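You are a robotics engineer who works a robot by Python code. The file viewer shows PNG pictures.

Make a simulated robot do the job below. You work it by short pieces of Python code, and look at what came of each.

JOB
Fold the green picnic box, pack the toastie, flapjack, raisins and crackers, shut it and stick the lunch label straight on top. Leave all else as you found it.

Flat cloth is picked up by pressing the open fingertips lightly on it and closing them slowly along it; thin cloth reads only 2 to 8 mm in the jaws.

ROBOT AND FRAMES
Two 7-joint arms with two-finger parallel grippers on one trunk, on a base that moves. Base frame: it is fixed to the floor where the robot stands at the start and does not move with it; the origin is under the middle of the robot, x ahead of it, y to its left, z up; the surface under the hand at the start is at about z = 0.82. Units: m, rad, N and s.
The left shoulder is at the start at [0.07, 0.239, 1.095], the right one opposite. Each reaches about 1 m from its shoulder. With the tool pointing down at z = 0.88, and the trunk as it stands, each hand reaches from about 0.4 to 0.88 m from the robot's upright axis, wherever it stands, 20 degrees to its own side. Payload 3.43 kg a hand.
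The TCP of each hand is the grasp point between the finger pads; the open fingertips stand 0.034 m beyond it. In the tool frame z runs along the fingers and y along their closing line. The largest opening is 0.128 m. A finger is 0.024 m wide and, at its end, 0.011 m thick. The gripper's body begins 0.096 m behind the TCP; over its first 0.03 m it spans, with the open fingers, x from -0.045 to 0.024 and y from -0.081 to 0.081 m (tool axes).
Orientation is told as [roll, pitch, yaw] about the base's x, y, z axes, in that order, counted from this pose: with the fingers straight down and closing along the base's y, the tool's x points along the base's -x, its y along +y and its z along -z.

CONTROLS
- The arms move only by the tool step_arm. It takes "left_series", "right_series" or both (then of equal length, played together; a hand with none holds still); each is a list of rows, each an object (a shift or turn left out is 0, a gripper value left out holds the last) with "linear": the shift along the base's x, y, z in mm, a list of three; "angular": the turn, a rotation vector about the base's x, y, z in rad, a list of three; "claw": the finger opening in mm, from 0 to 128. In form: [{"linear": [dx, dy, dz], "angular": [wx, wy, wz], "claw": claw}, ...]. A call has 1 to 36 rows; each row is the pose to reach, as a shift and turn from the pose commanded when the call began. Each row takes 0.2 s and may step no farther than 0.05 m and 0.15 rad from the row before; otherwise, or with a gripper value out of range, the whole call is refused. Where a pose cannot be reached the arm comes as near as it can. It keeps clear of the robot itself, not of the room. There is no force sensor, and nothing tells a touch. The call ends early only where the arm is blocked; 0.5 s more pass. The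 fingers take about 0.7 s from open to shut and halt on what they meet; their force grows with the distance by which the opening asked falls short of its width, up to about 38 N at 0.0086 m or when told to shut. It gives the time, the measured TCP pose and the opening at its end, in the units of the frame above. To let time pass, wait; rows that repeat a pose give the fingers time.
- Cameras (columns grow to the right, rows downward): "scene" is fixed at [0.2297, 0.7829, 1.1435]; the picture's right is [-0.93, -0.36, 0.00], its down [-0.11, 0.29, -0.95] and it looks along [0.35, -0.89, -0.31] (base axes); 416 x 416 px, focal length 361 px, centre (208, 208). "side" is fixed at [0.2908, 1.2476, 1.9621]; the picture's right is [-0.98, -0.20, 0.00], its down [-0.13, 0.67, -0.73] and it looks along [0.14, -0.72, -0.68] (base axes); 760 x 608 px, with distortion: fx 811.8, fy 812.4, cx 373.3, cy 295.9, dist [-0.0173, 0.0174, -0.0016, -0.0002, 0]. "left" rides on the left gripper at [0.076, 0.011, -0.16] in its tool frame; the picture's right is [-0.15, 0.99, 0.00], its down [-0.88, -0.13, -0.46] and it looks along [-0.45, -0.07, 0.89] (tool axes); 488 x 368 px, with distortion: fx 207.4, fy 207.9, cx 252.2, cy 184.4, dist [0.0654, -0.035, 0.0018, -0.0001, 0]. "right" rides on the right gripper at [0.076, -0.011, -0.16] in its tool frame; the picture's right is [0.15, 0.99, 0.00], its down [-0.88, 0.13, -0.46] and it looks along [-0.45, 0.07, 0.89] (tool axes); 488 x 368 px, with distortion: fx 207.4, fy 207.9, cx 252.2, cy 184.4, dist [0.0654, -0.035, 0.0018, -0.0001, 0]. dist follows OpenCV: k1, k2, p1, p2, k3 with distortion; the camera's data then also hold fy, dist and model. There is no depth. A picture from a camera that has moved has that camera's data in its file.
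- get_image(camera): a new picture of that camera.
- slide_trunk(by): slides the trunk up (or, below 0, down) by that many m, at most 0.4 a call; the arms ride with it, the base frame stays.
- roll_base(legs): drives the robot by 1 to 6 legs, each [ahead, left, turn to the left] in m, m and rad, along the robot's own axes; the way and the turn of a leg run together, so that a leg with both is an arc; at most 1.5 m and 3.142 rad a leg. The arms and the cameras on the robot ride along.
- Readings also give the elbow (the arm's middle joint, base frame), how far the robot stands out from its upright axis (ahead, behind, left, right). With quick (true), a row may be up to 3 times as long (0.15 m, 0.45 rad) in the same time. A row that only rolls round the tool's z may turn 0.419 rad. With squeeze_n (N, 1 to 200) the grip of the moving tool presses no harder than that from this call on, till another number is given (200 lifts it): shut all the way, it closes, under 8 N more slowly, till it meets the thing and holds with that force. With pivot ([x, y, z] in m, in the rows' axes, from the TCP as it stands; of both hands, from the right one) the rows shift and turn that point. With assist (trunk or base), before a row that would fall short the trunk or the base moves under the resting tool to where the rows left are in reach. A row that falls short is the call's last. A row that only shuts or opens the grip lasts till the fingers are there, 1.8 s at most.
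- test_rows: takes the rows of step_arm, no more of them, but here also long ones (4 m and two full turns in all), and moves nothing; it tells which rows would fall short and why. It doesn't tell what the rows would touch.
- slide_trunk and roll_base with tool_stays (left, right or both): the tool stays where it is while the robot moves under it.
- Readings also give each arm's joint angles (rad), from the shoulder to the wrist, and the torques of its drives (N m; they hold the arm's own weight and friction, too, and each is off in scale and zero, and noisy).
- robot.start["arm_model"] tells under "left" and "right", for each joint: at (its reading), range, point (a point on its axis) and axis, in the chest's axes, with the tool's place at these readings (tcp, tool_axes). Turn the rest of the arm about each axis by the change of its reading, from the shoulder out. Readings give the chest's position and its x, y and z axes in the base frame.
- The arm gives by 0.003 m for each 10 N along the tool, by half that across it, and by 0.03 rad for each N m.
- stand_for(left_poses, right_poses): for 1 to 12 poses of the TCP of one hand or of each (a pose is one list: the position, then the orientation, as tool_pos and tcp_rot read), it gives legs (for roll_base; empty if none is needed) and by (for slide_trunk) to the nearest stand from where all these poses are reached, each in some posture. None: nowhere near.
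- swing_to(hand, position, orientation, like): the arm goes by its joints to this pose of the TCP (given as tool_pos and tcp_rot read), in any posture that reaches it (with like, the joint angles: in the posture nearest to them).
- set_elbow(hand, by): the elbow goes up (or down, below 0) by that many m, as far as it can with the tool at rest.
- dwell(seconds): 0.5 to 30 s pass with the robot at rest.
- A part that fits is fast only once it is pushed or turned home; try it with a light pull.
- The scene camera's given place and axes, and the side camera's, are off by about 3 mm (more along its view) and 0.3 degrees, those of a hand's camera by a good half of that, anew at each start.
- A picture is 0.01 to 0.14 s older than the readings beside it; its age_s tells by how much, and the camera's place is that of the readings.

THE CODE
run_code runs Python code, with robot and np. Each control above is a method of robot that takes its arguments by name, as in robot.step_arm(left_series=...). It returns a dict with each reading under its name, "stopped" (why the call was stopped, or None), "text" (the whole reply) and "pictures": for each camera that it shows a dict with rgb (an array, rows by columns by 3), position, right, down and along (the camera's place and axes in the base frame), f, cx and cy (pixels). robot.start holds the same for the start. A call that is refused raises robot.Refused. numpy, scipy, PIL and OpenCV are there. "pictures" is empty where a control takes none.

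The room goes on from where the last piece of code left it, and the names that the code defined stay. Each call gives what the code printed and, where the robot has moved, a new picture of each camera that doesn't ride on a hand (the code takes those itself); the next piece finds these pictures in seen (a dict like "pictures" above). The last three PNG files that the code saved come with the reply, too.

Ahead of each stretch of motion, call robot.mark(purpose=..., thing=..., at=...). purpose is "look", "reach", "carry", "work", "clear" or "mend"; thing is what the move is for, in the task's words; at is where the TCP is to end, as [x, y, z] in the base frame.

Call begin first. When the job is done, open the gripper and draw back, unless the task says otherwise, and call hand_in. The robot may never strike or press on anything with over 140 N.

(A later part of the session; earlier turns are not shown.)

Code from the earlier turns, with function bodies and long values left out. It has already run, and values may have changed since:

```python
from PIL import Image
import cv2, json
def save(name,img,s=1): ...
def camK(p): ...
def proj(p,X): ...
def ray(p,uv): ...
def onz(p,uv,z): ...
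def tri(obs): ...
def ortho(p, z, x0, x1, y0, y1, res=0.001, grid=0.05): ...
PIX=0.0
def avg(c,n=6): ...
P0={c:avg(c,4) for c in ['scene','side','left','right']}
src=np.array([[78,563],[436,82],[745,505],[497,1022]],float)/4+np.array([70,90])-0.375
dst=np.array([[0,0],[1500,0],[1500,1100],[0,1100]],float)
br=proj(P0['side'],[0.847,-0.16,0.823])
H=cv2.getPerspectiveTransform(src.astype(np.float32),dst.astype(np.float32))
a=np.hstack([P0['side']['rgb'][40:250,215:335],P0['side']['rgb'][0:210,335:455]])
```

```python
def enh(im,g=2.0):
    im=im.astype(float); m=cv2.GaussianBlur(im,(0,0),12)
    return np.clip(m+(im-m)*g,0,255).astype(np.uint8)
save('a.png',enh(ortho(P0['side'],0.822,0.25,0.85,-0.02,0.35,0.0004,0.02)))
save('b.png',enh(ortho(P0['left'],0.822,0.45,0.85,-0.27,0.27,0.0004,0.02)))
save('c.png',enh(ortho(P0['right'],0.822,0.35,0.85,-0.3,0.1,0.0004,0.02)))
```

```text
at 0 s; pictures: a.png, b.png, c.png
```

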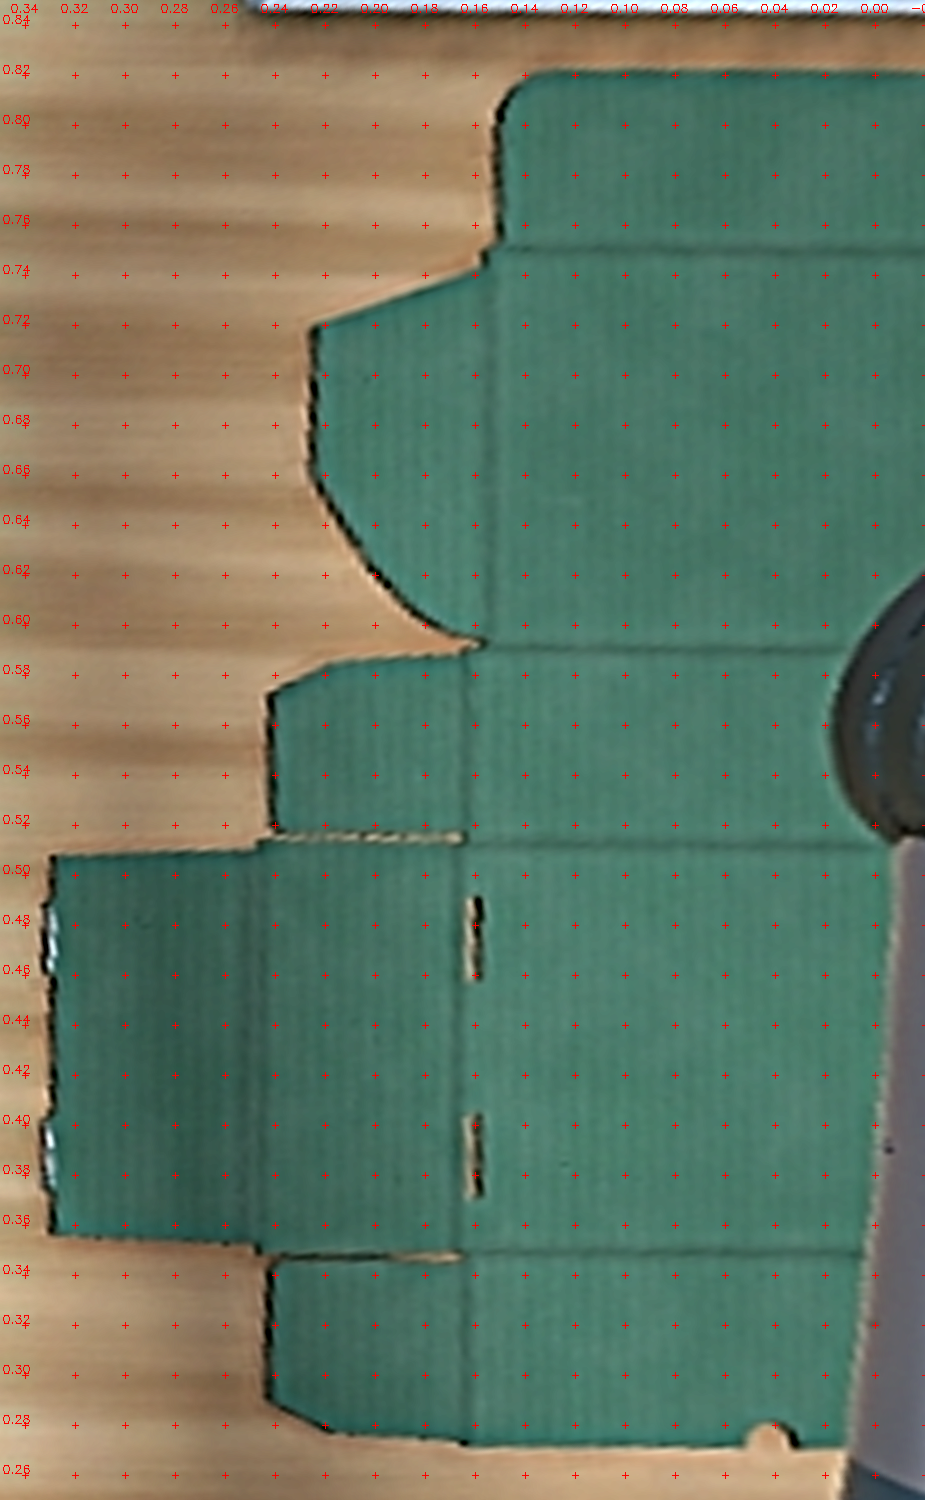

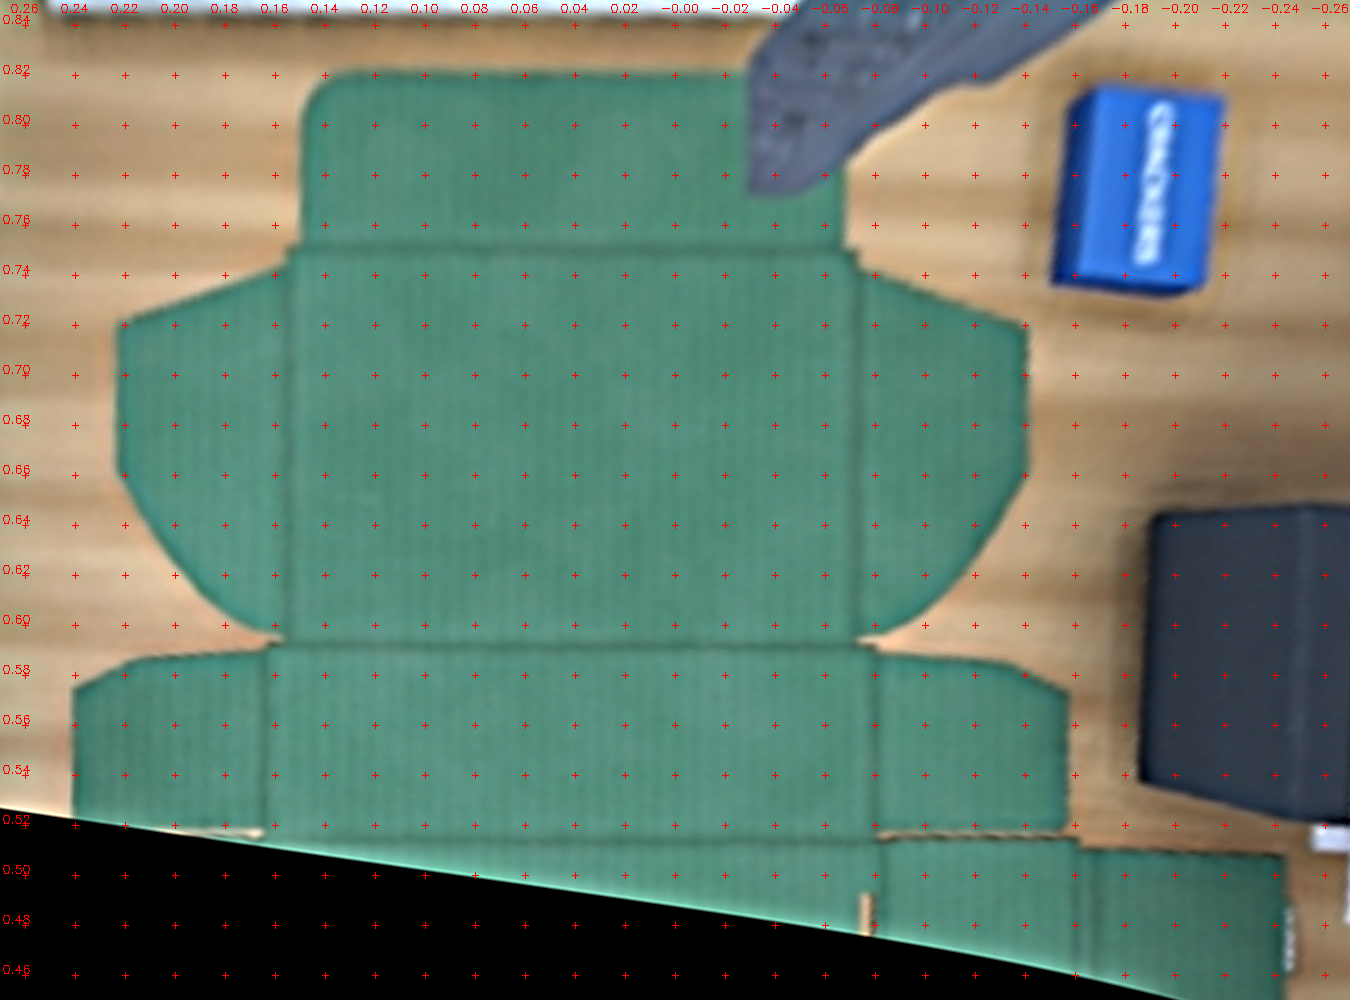

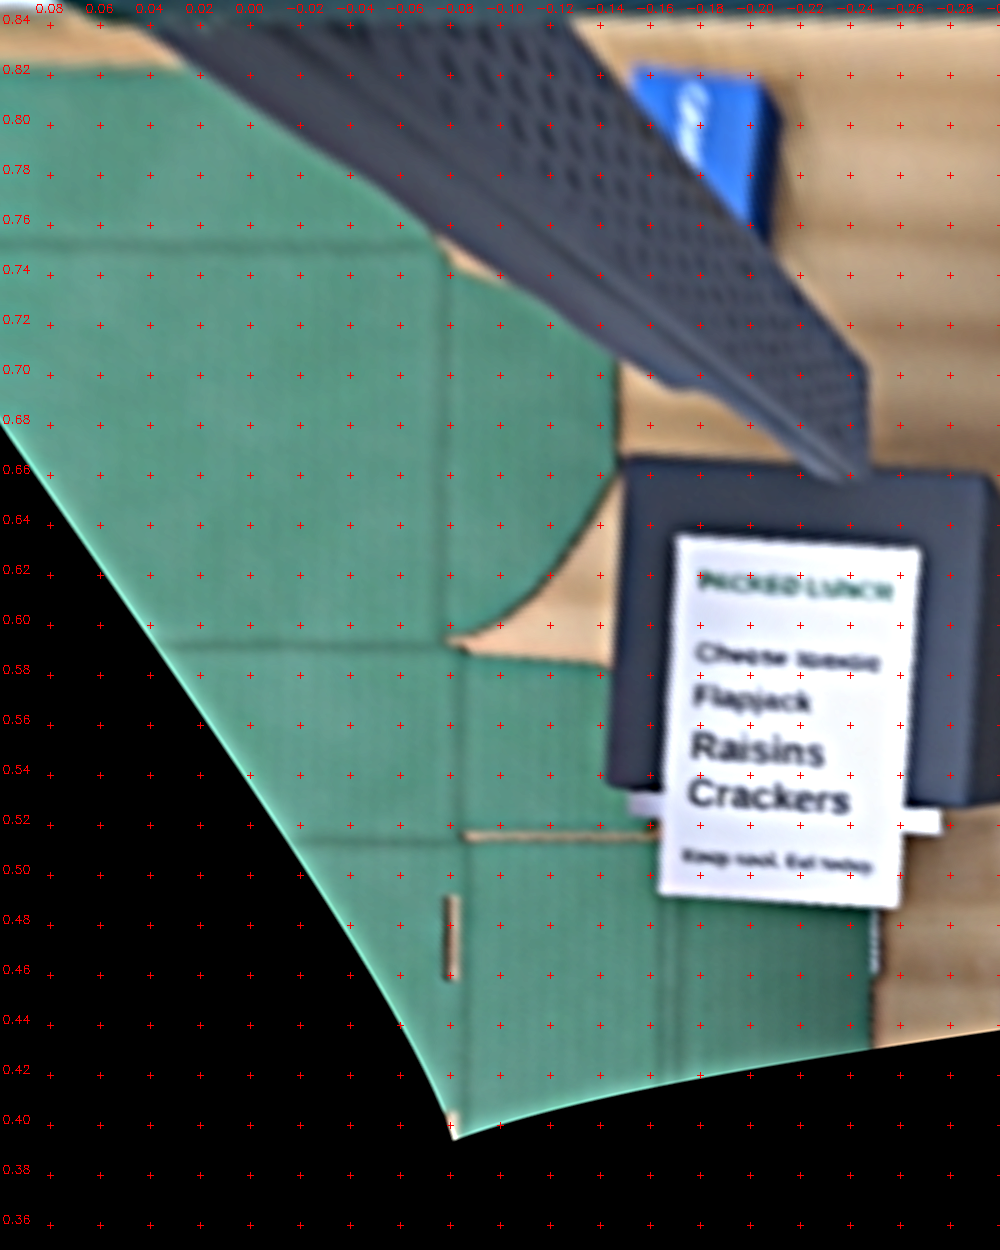

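```python
def crop(p,u0,u1,v0,v1,s,step=10,pts=None,lines=None):
    im=np.array(Image.fromarray(p['rgb'][v0:v1,u0:u1]).resize((int((u1-u0)*s),int((v1-v0)*s)),Image.BICUBIC)).copy()
    f=lambda u,v:(int(round((u-u0+0.5)*s)),int(round((v-v0+0.5)*s)))
    if step:
        for u in range(-(-u0//step)*step,u1,step):
            x=f(u,0)[0]; cv2.line(im,(x,0),(x,8),(255,0,0),1); cv2.putText(im,str(u),(x-12,20),0,0.4,(255,0,0),1)
            for v in range(-(-v0//step)*step,v1,step): cv2.circle(im,f(u,v),1,(255,0,0),-1)
        for v in range(-(-v0//step)*step,v1,step):
            y=f(0,v)[1]; cv2.line(im,(0,y),(8,y),(255,0,0),1); cv2.putText(im,str(v),(10,y+4),0,0.4,(255,0,0),1)
    if pts is not None:
        for uv in proj(p,np.array(pts)).reshape(-1,2): cv2.circle(im,f(*uv),3,(255,255,0),1)
    if lines is not None:
        for L in lines:
            L=np.array(L); D=np.concatenate([np.linspace(L[i],L[i+1],8) for i in range(len(L)-1)])
            uv=proj(p,D)
            for a,b in zip(uv[:-1],uv[1:]):
                if a[0]>-5e3 and b[0]>-5e3: cv2.line(im,f(*a),f(*b),(255,255,0),1,cv2.LINE_AA)
    return im
save('a.png',crop(P0['right'],200,420,0,240,6))
save('b.png',crop(P0['side'],220,490,140,250,6))
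save('c.png',crop(P0['scene'],125,315,160,215,8))
```

```text
at 0 s; pictures: a.png, b.png, c.png
```

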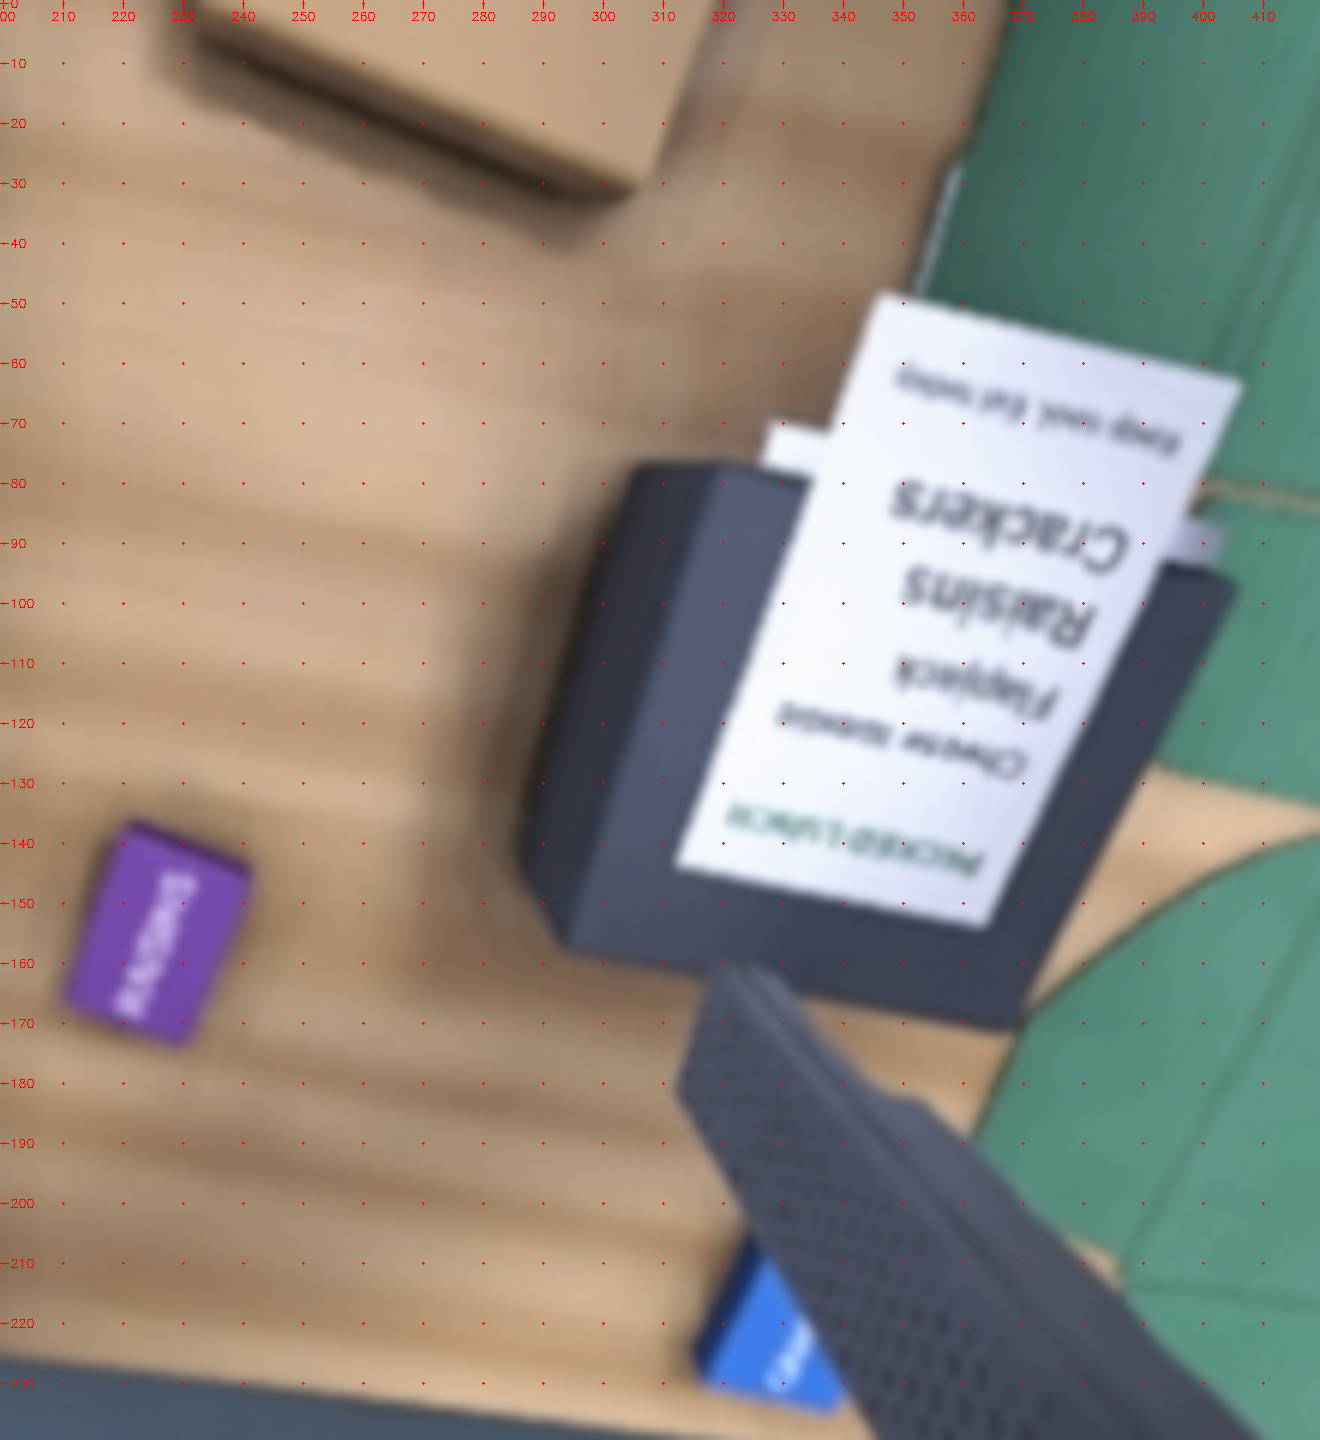

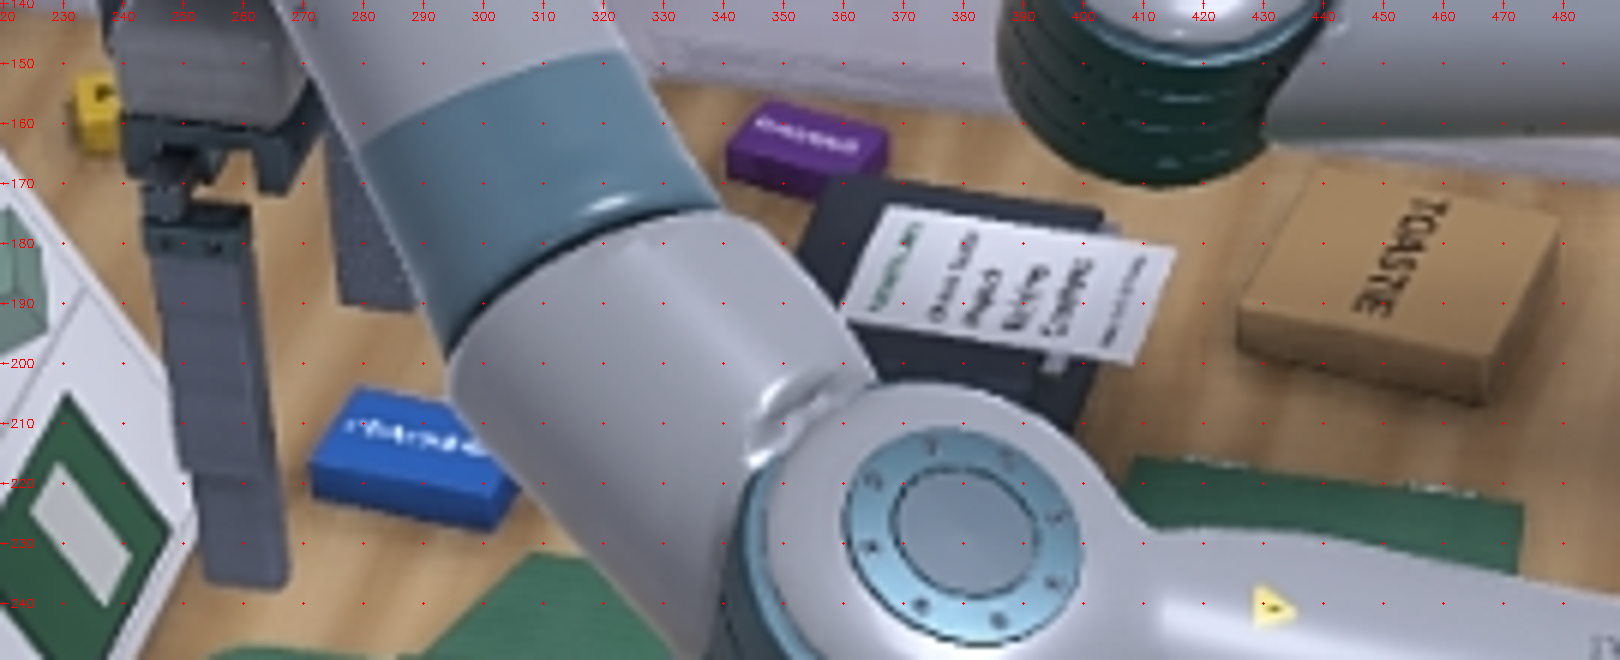

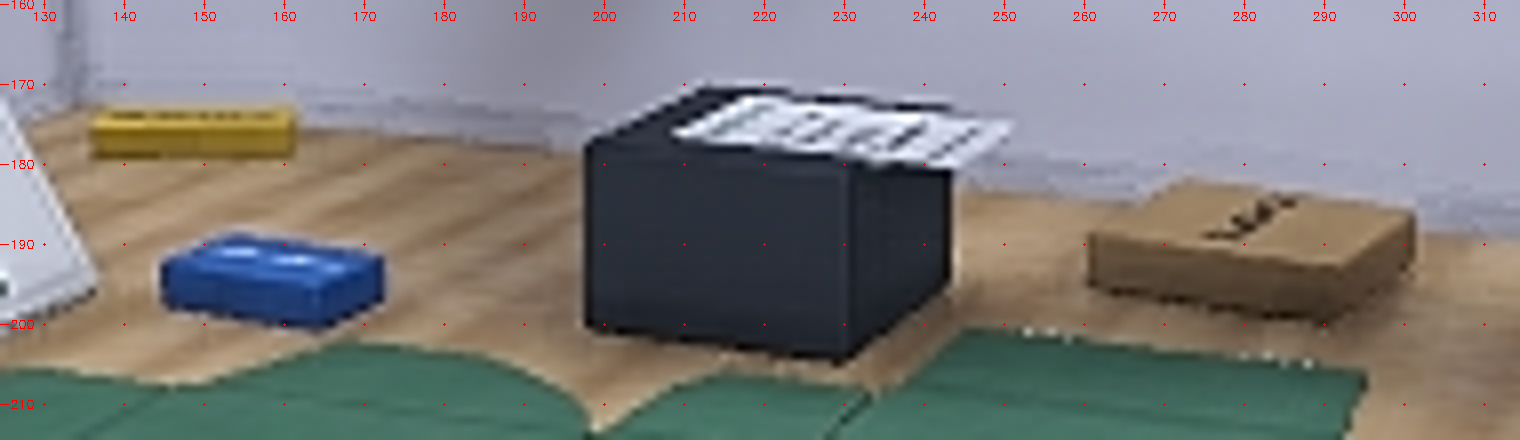

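```python
R_,S_,C_,L_=P0['right'],P0['side'],P0['scene'],P0['left']
for n,o in dict(near_left=[(R_,(406.7,63.3)),(S_,(408,200.3)),(C_,(244,180.7))],near_right=[(R_,(346.2,47.8)),(S_,(415.5,181)),(C_,(251.5,174.8))],
   far_left=[(R_,(364,154.3)),(S_,(360.3,192.5)),(C_,(208,176.5))],far_right=[(R_,(311.8,143.7)),(S_,(367.3,173.5)),(C_,(217,171.5))]).items():
    print(n,tri(o))
print('stand top',onz(R_,[(406,96.5),(369,172),(293.5,157.5),(319,76.5)],0.892))
print('toastie',onz(S_,[(425.5,191.5),(467.3,199),(479.5,176),(438,168.5)],0.848), tri([(S_,(467.3,199)),(C_,(291,193))]), tri([(S_,(425.5,191.5)),(C_,(260.5,188.5)),(R_,(307,31))]))
print('raisins',onz(R_,[(219,138.5),(241.5,146),(230.5,174.5),(209.5,166.5)],0.842), tri([(R_,(230.5,174.5)),(S_,(340.3,164))]))
print('crackers', tri([(S_,(271,216.5)),(C_,(144.5,192.5))]),tri([(S_,(302,222)),(C_,(164.5,194.5))]))

from scipy.spatial.transform import Rotation as Rot, Slerp
AM=robot.start['arm_model']
def rotv(v): return Rot.from_rotvec(np.asarray(v,float)).as_matrix()
R0=np.diag([-1.,1,-1])
def rpy2R(r): return Rot.from_euler('xyz',r).as_matrix()@R0
def R2rpy(R): return Rot.from_matrix(R@R0.T).as_euler('xyz')
def _rod(a,t):
    K=np.array([[0,-a[2],a[1]],[a[2],0,-a[0]],[-a[1],a[0],0]]);return np.eye(3)+np.sin(t)*K+(1-np.cos(t))*K@K
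_A={h:dict(at=np.array(m['at']),pt=np.array(m['point']),ax=np.array(m['axis'])/np.linalg.norm(m['axis'],axis=1)[:,None],tcp=np.array(m['tcp']),Rt=np.array(m['tool_axes']).T,rng=np.array(m['range'])) for h,m in AM.items()}
def fk(h,q,chest):
    m=_A[h];R=np.array(chest[1]).copy();t=np.array(chest[0]).copy();pts=[];axs=[]
    for i in range(7):
        pts.append(R@m['pt'][i]+t);axs.append(R@m['ax'][i])
        Ri=_rod(m['ax'][i],q[i]-m['at'][i]); t=t+R@(m['pt'][i]-Ri@m['pt'][i]); R=R@Ri
    return R@m['tcp']+t,R@m['Rt'],np.array(pts),np.array(axs)
def chest_of(r): return (np.array(r['chest position']),np.array(r['chest axes']).T)
st=robot.start
for h in ['left','right']:
    p,R,pts,axs=fk(h,st[h+'_joint angles'],chest_of(st)); print(p,st[h+'_tool_pos'],R2rpy(R)); print(pts.round(3))
```

```text
near_left (array([ 0.50253924, -0.20745782,  0.89296955]), [0.5, 1.0, 1.4])
near_right (array([ 0.49867547, -0.28412354,  0.89382688]), [1.5, 1.6, 3.0])
far_left (array([ 0.61566988, -0.21368573,  0.89444547]), [1.7, 4.3, 2.8])
far_right (array([ 0.61387839, -0.29134076,  0.89360609]), [1.1, 2.7, 3.7])
stand top [[ 0.53674225 -0.19005081  0.892     ]
 [ 0.64386623 -0.19380806  0.892     ]
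 [ 0.63739491 -0.31241749  0.892     ]
 [ 0.52983812 -0.30660378  0.892     ]]
toastie [[ 0.47618387 -0.31220006  0.848     ]
 [ 0.37655947 -0.30169831  0.848     ]
 [ 0.35819143 -0.4007061   0.848     ]
 [ 0.4605678  -0.41290913  0.848     ]] (array([ 0.37919491, -0.30989034,  0.84140479]), [2.2, 2.2]) (array([ 0.4788881 , -0.32354092,  0.84116873]), [1.8, 1.9, 0.6])
raisins [[ 0.63923591 -0.43046388  0.842     ]
 [ 0.64638967 -0.39175872  0.842     ]
 [ 0.70201459 -0.40508176  0.842     ]
 [ 0.69191689 -0.44356116  0.842     ]] (array([ 0.70412368, -0.40531962,  0.8349883 ]), [1.0, 1.0])
crackers (array([ 0.80918799, -0.15890102,  0.83877998]), [1.0, 1.0]) (array([ 0.73285186, -0.14751187,  0.84320404]), [0.9, 0.9])
[0.69292289 0.13550226 1.12513305] [0.6978, 0.1348, 1.1186] [-6.73979073e-05 -4.92890476e-03  1.12607081e-03]
[[0.07  0.164 1.097]
 [0.07  0.24  1.097]
 [0.188 0.28  1.128]
 [0.47  0.344 1.214]
 [0.557 0.292 1.263]
 [0.692 0.136 1.361]
 [0.692 0.136 1.306]]
[ 0.61106618 -0.37641787  1.03286662] [0.6157, -0.3757, 1.0279] [-0.00098387 -0.0037796   0.00085772]
[[ 0.07  -0.163  1.097]
 [ 0.07  -0.239  1.097]
 [ 0.188 -0.19   1.1  ]
 [ 0.476 -0.102  1.123]
 [ 0.54  -0.182  1.171]
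 [ 0.61  -0.376  1.269]
 [ 0.61  -0.376  1.214]]
at 0 s; pictures: none, as the robot has not moved
```

```python
r=robot.test_rows(left_series=[{'linear':[-360,0,-250],'angular':[0,0,-1.57],'claw':128}],right_series=[{'linear':[-190,330,-170],'angular':[0,0,0],'claw':0}])
print(r)
r=robot.stand_for(left_poses=[[0.335,0.125,0.856,0,0,-1.57],[0.76,0.04,0.856,0,0,-1.57]],right_poses=[[0.42,-0.04,0.856,0,0,0]])
print(r)
save('a.png',crop(S_,480,760,80,608,2.5,20))
print(onz(R_,[(197,10),(195,100),(193,220)],0.817))
```

```text
{'stopped': None, 'text': 'left hand would fall short: row 1 (row 1: joint 4 at its end (1 is at the shoulder); short by 0.03 m and 0.105 rad; the last pose is in reach with the trunk moved by -0.15 m; with assist the robot looks for a place from which the rows are in reach)\nright hand would fall short: row 1 (row 1: joint 2, 6 at its end (1 is at the shoulder); short by 0.408 m and 0.0 rad; another posture of the arm reaches the last pose; with assist the robot looks for a place from which the rows are in reach)', 'left hand would fall short': 'row 1 (row 1: joint 4 at its end (1 is at the shoulder); short by 0.03 m and 0.105 rad; the last pose is in reach with the trunk moved by -0.15 m; with assist the robot looks for a place from which the rows are in reach)', 'right hand would fall short': 'row 1 (row 1: joint 2, 6 at its end (1 is at the shoulder); short by 0.408 m and 0.0 rad; another posture of the arm reaches the last pose; with assist the robot looks for a place from which the rows are in reach)', 'pictures': {}}
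{'stopped': None, 'text': 'legs: [[0.225, 0.0, 0.0]]\nby: 0.3', 'legs': [[0.225, 0.0, 0.0]], 'by': 0.3, 'pictures': {}}
[[ 0.47381609 -0.47539837  0.817     ]
 [ 0.58889992 -0.47661936  0.817     ]
 [ 0.83350625 -0.47595467  0.817     ]]
at 0 s; pictures: scene, side, a.png
```

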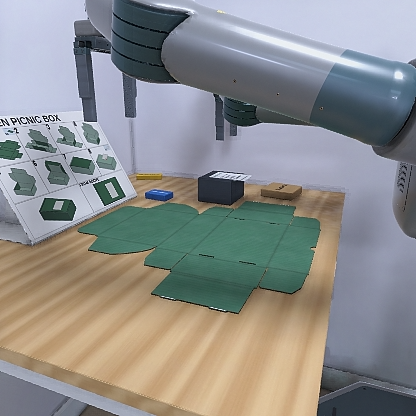

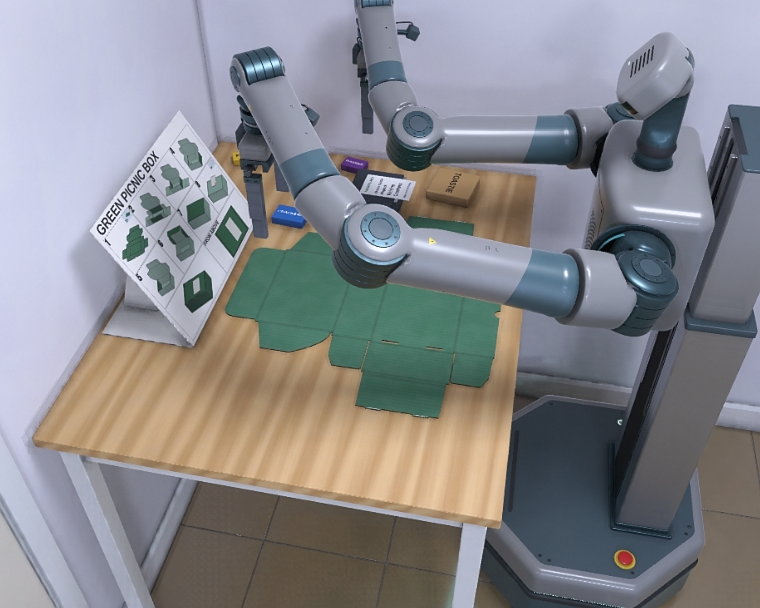

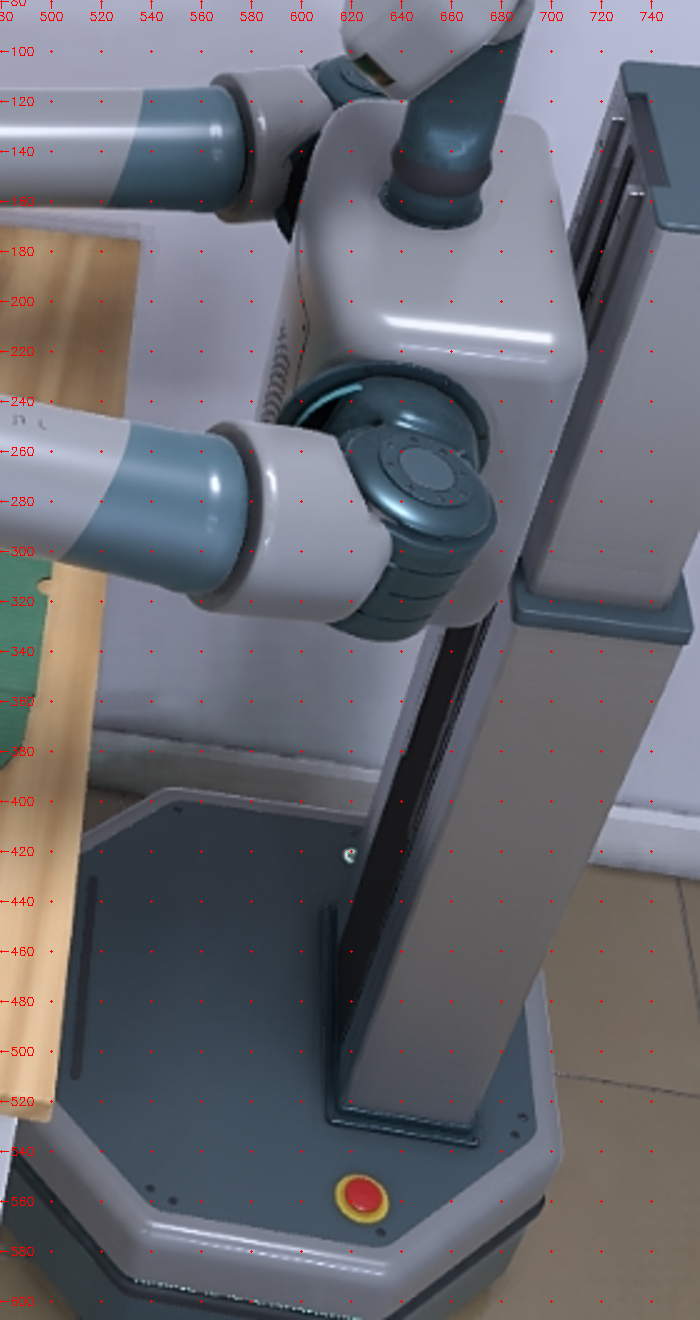

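```python
print(onz(S_,[(740,429),(720,426),(520,398)],0.0), onz(S_,[(740,404),(530,373)],0.09))
def jac(h,q,ch):
    p,R,pts,axs=fk(h,q,ch); J=np.vstack([np.cross(axs,p-pts).T,axs.T]); return p,R,pts,J
def ik(h,pt,Rt,q0,ch,it=60,null=None):
    q=np.array(q0,float);lo,hi=_A[h]['rng'].T
    for i in range(it):
        p,R,pts,J=jac(h,q,ch)
        e=np.r_[pt-p,0.3*Rot.from_matrix(Rt@R.T).as_rotvec()]
        if np.linalg.norm(e)<2e-4: break
        J=J.copy();J[3:]*=0.3
        free=np.ones(7,bool)
        for k in range(3):
            Jf=J*free; dq=Jf.T@np.linalg.solve(Jf@Jf.T+1e-4*np.eye(6),e)
            bad=((q<=lo+1e-6)&(dq<0))|((q>=hi-1e-6)&(dq>0))
            if not bad.any(): break
            free&=~bad
        s=np.abs(dq).max(); 
        if s>0.4: dq*=0.4/s
        q=np.clip(q+dq,lo,hi)
    return q,np.linalg.norm(e)
def margin(h,q):
    lo,hi=_A[h]['rng'].T; return np.minimum(q-lo,hi-q)
def sols(h,pt,Rt,ch,n=60,seed=0):
    rs=np.random.RandomState(seed);lo,hi=_A[h]['rng'].T;out=[]
    for i in range(n):
        q,e=ik(h,np.array(pt),Rt,lo+(hi-lo)*(0.1+0.8*rs.rand(7)),ch,40)
        if e<1e-3: out.append((q,fk(h,q,ch)[2][3],margin(h,q).min()))
    return out
def TR(yaw=0,lx=0,ly=0):
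    """tool down, yawed, then its top leant toward +x by lx and +y by ly (degrees)"""
    d=np.array([np.tan(np.radians(lx)),np.tan(np.radians(ly)),1.]);d/=np.linalg.norm(d)
    ax=np.cross([0,0,1.],d);s=np.linalg.norm(ax)
    Rl=rotv(ax/s*np.arcsin(s)) if s>1e-9 else np.eye(3)
    return Rl@rotv([0,0,np.radians(yaw)])@R0
def tip2tcp(tip,R,off=(0,0,0.034)): return np.array(tip)-R@np.array(off)
def CH(bx,by,z): return (np.array([0.005+bx,by,z]),np.eye(3))
np.set_printoptions(precision=3,suppress=True,linewidth=170)
def show(h,tip,R,ch,k=4):
    S=sols(h,tip2tcp(tip,R),R,ch); S.sort(key=lambda s:-s[2])
    kept=[]
    for s in S:
        if all(np.abs(s[0]-t[0]).max()>0.5 for t in kept): kept.append(s)
    for s in kept[:k]: print('    q',s[0].round(2),'elbow',s[1],'m %.2f'%s[2])
    if not kept: print('    none')
for ch in [CH(-0.03,0.12,1.25),CH(0,0.12,1.35)]:
    print('==',ch[0])
    for n,h,tip,R in [('front','left',(0.335,0.125,0.82),TR(-90)),('tuck','left',(0.76,0.04,0.82),TR(-90)),('hold','right',(0.42,-0.04,0.82),TR(0,0,-20)),('hold2','right',(0.42,-0.04,0.82),TR(0,-28,-20))]:
        print(n);show(h,tip,R,ch)
```

```text
[[-5.02326196e-01 -4.66956716e-01  0.00000000e+00]
 [-4.43882270e-01 -4.67203949e-01 -2.22044605e-16]
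 [ 1.61412420e-01 -4.61139318e-01  0.00000000e+00]] [[-0.47798517 -0.48569078  0.09      ]
 [ 0.14363922 -0.48939357  0.09      ]]
== [-0.025  0.12   1.25 ]
front
    q [ 1.55  0.17 -2.07  2.21  1.24 -1.18  0.54] elbow [0.466 0.405 1.227] m 0.30
    q [ 1.15  0.29 -1.65  2.21 -2.01  1.65 -2.79] elbow [0.422 0.452 1.078] m 0.21
    q [ 0.98  0.29 -1.48  2.21  1.06 -1.82  0.26] elbow [0.391 0.451 1.021] m 0.18
    q [ 2.   -0.26 -2.56  2.21  1.19 -0.45  0.9 ] elbow [0.423 0.233 1.398] m 0.00
tuck
    none
hold
    q [ 1.53  0.86 -2.09  2.18  1.29 -0.8   1.36] elbow [ 0.341 -0.425  1.223] m 0.33
    q [ 1.1   0.92 -1.53  2.18  1.26 -1.13  1.24] elbow [ 0.294 -0.442  1.123] m 0.33
    q [ 0.5   0.72 -0.71  2.18  1.13 -1.65  1.04] elbow [ 0.223 -0.386  0.968] m 0.33
    q [ 0.9   0.9  -1.27  2.18 -1.91  1.28 -1.95] elbow [ 0.273 -0.437  1.078] m 0.33
hold2
    q [ 0.96  0.97 -1.64  2.46  0.42 -1.16  1.65] elbow [ 0.259 -0.455  1.095] m 0.06
    q [ 0.52  0.92 -1.1   2.46  0.49 -1.31  1.35] elbow [ 0.194 -0.442  1.013] m 0.06
    q [ 0.04  0.52 -0.4   2.46  0.51 -1.62  0.78] elbow [ 0.088 -0.323  0.875] m 0.06
    q [ 1.18  0.94 -1.91  2.46 -2.78  1.1  -1.33] elbow [ 0.291 -0.449  1.137] m 0.06
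== [0.005 0.12  1.35 ]
front
    q [ 1.29  0.17 -2.13  2.12  1.   -1.23  0.56] elbow [0.476 0.404 1.22 ] m 0.40
    q [ 0.71  0.31 -1.48  2.12  0.76 -1.8   0.1 ] elbow [0.344 0.459 1.036] m 0.20
    q [ 0.82  0.31 -1.6   2.12 -2.32  1.71 -2.95] elbow [0.375 0.46  1.066] m 0.05
    q [ 1.64 -0.17 -2.55  2.12 -2.17  0.72 -2.18] elbow [0.489 0.267 1.355] m 0.02
tuck
    none
hold
    q [ 0.92  0.9  -1.59  2.09  1.06 -1.    1.23] elbow [ 0.302 -0.434  1.172] m 0.42
    q [ 0.34  0.74 -0.81  2.09  0.97 -1.44  0.94] elbow [ 0.204 -0.391  1.045] m 0.42
    q [ 0.3   0.7  -0.74  2.09 -2.19  1.49 -2.23] elbow [ 0.194 -0.38   1.032] m 0.42
    q [ 1.17  0.86 -1.93  2.09 -2.09  0.82 -1.78] elbow [ 0.343 -0.426  1.223] m 0.42
hold2
    q [ 0.44  0.92 -1.32  2.3   0.22 -1.09  1.45] elbow [ 0.2   -0.442  1.098] m 0.21
    q [-0.22  0.41 -0.32  2.3   0.36 -1.36  0.55] elbow [ 0.015 -0.282  0.957] m 0.21
    q [ 1.14  0.83 -2.21  2.3   0.01 -1.02  2.08] elbow [ 0.343 -0.418  1.206] m 0.21
    q [-0.28 -0.12  0.1   2.3   0.29 -1.58 -0.08] elbow [-0.014 -0.071  0.932] m 0.21
at 0 s; pictures: none, as the robot has not moved
```

```python
def manifold(h,pt,Rt,ch,q0,step=0.12,n=25):
    q,e=ik(h,pt,Rt,q0,ch,60)
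    if e>1e-3: return []
    out=[q]
    for sgn in (1,-1):
        qq=q.copy();prev=None
        for i in range(n):
            J=jac(h,qq,ch)[3];nv=np.linalg.svd(J)[2][-1]
            nv=nv*sgn*np.sign(nv[2]+1e-9) if prev is None else nv*np.sign(nv@prev)
            prev=nv; qn=qq+step*nv
            if margin(h,qn).min()<0: break
            qq,e=ik(h,pt,Rt,qn,ch,8)
            if e>1e-3: break
            out.append(qq) if sgn==1 else out.insert(0,qq)
    return out
QL=np.array([1.2,0.4,-1.8,1.9,1.1,-1.3,0.3]);QR=np.array([0.6,0.7,-1.0,2.0,1.0,-1.3,1.0])
def best(h,tip,R,ch):
    M=manifold(h,tip2tcp(tip,R),R,ch,QL if h=='left' else QR)
    b=-1;be=None
    for q in M:
        el=fk(h,q,ch)[2][3]
        if el[1]<-0.385 or el[2]<0.95: continue
        m=margin(h,q); m[3]=min(m[3],q[3]-0.4)
        if m.min()>b: b=m.min();be=el
    return b
keys=[('front','left',(0.335,0.125,0.82),TR(-90)),('tuck','left',(0.758,0.10,0.82),TR(-90,1.5)),('lid60','left',(0.62,0.10,1.09),TR(-90)),('lid115','left',(0.36,0.10,1.06),TR(-90)),
('earb','left',(0.535,0.217,0.85),TR(-90,0,45)),('earf','left',(0.33,0.217,0.85),TR(-90,0,45)),('side','left',(0.43,0.265,0.82),TR(0)),('roll','left',(0.43,0.14,0.95),TR(0)),
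('hold','right',(0.425,-0.03,0.82),TR(0,0,-20)),('hold2','right',(0.42,-0.03,0.82),TR(0,-28,-22))]
print([k[0] for k in keys])
for bx in (-0.08,0,0.05):
  for by in (0.06,0.12):
    for z in (1.2,1.3,1.4):
        print(bx,by,z,np.array([best(h,t,R,CH(bx,by,z)) for n,h,t,R in keys]).round(2))
```

```text
['front', 'tuck', 'lid60', 'lid115', 'earb', 'earf', 'side', 'roll', 'hold', 'hold2']
-0.08 0.06 1.2 [ 0.28 -1.    0.54  0.4   0.89  0.24  0.45  0.49  0.19  0.13]
-0.08 0.06 1.3 [ 0.4  -1.    0.6   0.34  0.97  0.4   0.56  0.52  0.44  0.15]
-0.08 0.06 1.4 [ 0.59 -1.    0.62  0.36  0.84  0.63  0.74  0.61  0.67  0.52]
-0.08 0.12 1.2 [ 0.37 -1.    0.45  0.5   0.86  0.21  0.48  0.57  0.38  0.07]
-0.08 0.12 1.3 [ 0.49 -1.    0.49  0.44  1.01  0.37  0.59  0.6   0.54  0.28]
-0.08 0.12 1.4 [ 0.67 -1.    0.5   0.46  0.88  0.59  0.77  0.69  0.76  0.51]
0 0.06 1.2 [ 0.08  0.39  0.59  0.19  0.61  0.04  0.2   0.25  0.14 -1.  ]
0 0.06 1.3 [0.21 0.16 0.66 0.13 0.76 0.22 0.33 0.28 0.31 0.12]
0 0.06 1.4 [ 0.41 -1.    0.67  0.15  0.97  0.46  0.52  0.38  0.55  0.36]
0 0.12 1.2 [ 0.18  0.2   0.56  0.3   0.58 -1.    0.24  0.34  0.1  -1.  ]
0 0.12 1.3 [ 0.31 -1.    0.59  0.24  0.73  0.18  0.36  0.36  0.34  0.1 ]
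0 0.12 1.4 [ 0.5  -1.    0.59  0.26  0.94  0.42  0.55  0.46  0.54  0.35]
0.05 0.06 1.2 [-1.    0.59  0.62  0.08  0.46 -1.    0.06  0.12  0.07 -1.  ]
0.05 0.06 1.3 [0.11 0.54 0.67 0.01 0.61 0.12 0.2  0.14 0.14 0.02]
0.05 0.06 1.4 [0.32 0.28 0.68 0.03 0.82 0.37 0.4  0.25 0.44 0.28]
0.05 0.12 1.2 [ 0.08  0.46  0.59  0.2   0.42 -1.    0.1   0.21  0.05 -1.  ]
0.05 0.12 1.3 [0.21 0.4  0.61 0.13 0.57 0.08 0.23 0.24 0.21 0.01]
0.05 0.12 1.4 [0.41 0.02 0.62 0.15 0.79 0.33 0.43 0.34 0.42 0.27]
at 0 s; pictures: none, as the robot has not moved
```

```python
ST={'r':robot.start}; cmd={}; LOG=[]
def meas(h,r=None):
    r=r or ST['r']; return np.array(r[h+'_tool_pos']),rpy2R(r[h+'_tcp_rot'])
def sync(hs=('left','right')):
    for h in hs:
        p,R=meas(h); cmd[h]=[p,R,cmd[h][2] if h in cmd else 128.]
def rep(r,hs=('left','right')):
    ST['r']=r
    if r['stopped']: print('STOPPED',r['stopped'])
    for h in hs:
        p,R=meas(h,r); s=''
        if h in cmd: s='err mm %s rot %s'%(((p-cmd[h][0])*1000).round(1),Rot.from_matrix(R@cmd[h][1].T).as_rotvec().round(3))
        print(h,p.round(4).tolist(),'open %.1f'%(r[h+'_opening']*1000),s,'\n    q',np.array(r[h+'_joint angles']).round(2),'elbow',np.array(r[h+'_elbow']),'tau',np.array(r[h+'_joint torques']))
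    print('  t',r['clock'],'base',r['robot x, y, heading'],'chest',r['chest position'])
sync()
robot.mark(purpose='reach',thing='green picnic box',at=[0.425,-0.03,0.853])
r=robot.roll_base(legs=[[0.03,0.06,0]]); ST['r']=r; sync(); rep(r)
r=robot.slide_trunk(by=0.24,tool_stays='both'); rep(r); print(r['text'])
```

```text
left [0.728, 0.1959, 1.1198] open 128.0 err mm [0. 0. 0.] rot [0. 0. 0.] 
    q [ 1.83  0.32 -1.28  1.12  1.64 -2.01  0.86] elbow [0.501 0.406 1.209] tau [35.43 -1.77  5.94 -1.55 -0.17 -0.78 -0.16]
right [0.6474, -0.3162, 1.0284] open 128.1 err mm [0. 0. 0.] rot [0. 0. 0.] 
    q [ 1.6  -0.39  1.14  1.6  -1.61 -2.01 -1.22] elbow [ 0.506 -0.041  1.123] tau [36.59  2.21 -7.58 -2.02  0.15  0.08  0.22]
  t 1.8 base [0.0298, 0.0594, 0.005] chest [0.0355, 0.0591, 1.0947]
left [0.7282, 0.1968, 1.1189] open 128.0 err mm [ 0.2  0.9 -0.9] rot [0. 0. 0.] 
    q [ 1.5   0.43 -1.37  1.39  1.47 -1.72  0.95] elbow [0.501 0.448 1.31 ] tau [34.08 -0.56  7.96  0.6  -0.13 -0.69 -0.11]
right [0.6475, -0.3156, 1.0269] open 128.1 err mm [ 0.1  0.6 -1.5] rot [0. 0. 0.] 
    q [ 1.15 -0.41  1.13  1.68 -1.2  -1.86 -1.13] elbow [ 0.476 -0.036  1.184] tau [35.3   0.41 -6.66  1.8   0.14  0.15  0.3 ]
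  t 5.9 base [0.0298, 0.0593, 0.005] chest [0.0351, 0.0593, 1.3334]
clock: 5.9
left_tool_pos: [0.7282, 0.1968, 1.1189]
left_tcp_rot: [0.001, 0.002, 0.003]
left_opening: 0.128
left_joint angles: [1.499, 0.428, -1.374, 1.393, 1.473, -1.721, 0.953]
left_joint torques: [34.08, -0.56, 7.96, 0.6, -0.13, -0.69, -0.11]
left_elbow: [0.5012, 0.4478, 1.3104]
right_tool_pos: [0.6475, -0.3156, 1.0269]
right_tcp_rot: [-0.001, 0.003, 0.002]
right_opening: 0.1281
right_joint angles: [1.154, -0.414, 1.131, 1.684, -1.204, -1.855, -1.131]
right_joint torques: [35.3, 0.41, -6.66, 1.8, 0.14, 0.15, 0.3]
right_elbow: [0.4757, -0.0362, 1.1838]
trunk travel left (down, up): [-0.815, 0.125]
robot x, y, heading: [0.0298, 0.0593, 0.005]
stands out: [0.753, 0.299, 0.469, 0.457]
chest position: [0.0351, 0.0593, 1.3334]
chest axes: [[1.0, 0.0015, -0.0049], [-0.0015, 1.0, -0.0004], [0.0049, 0.0004, 1.0]]
at 6 s; pictures: scene, side
```

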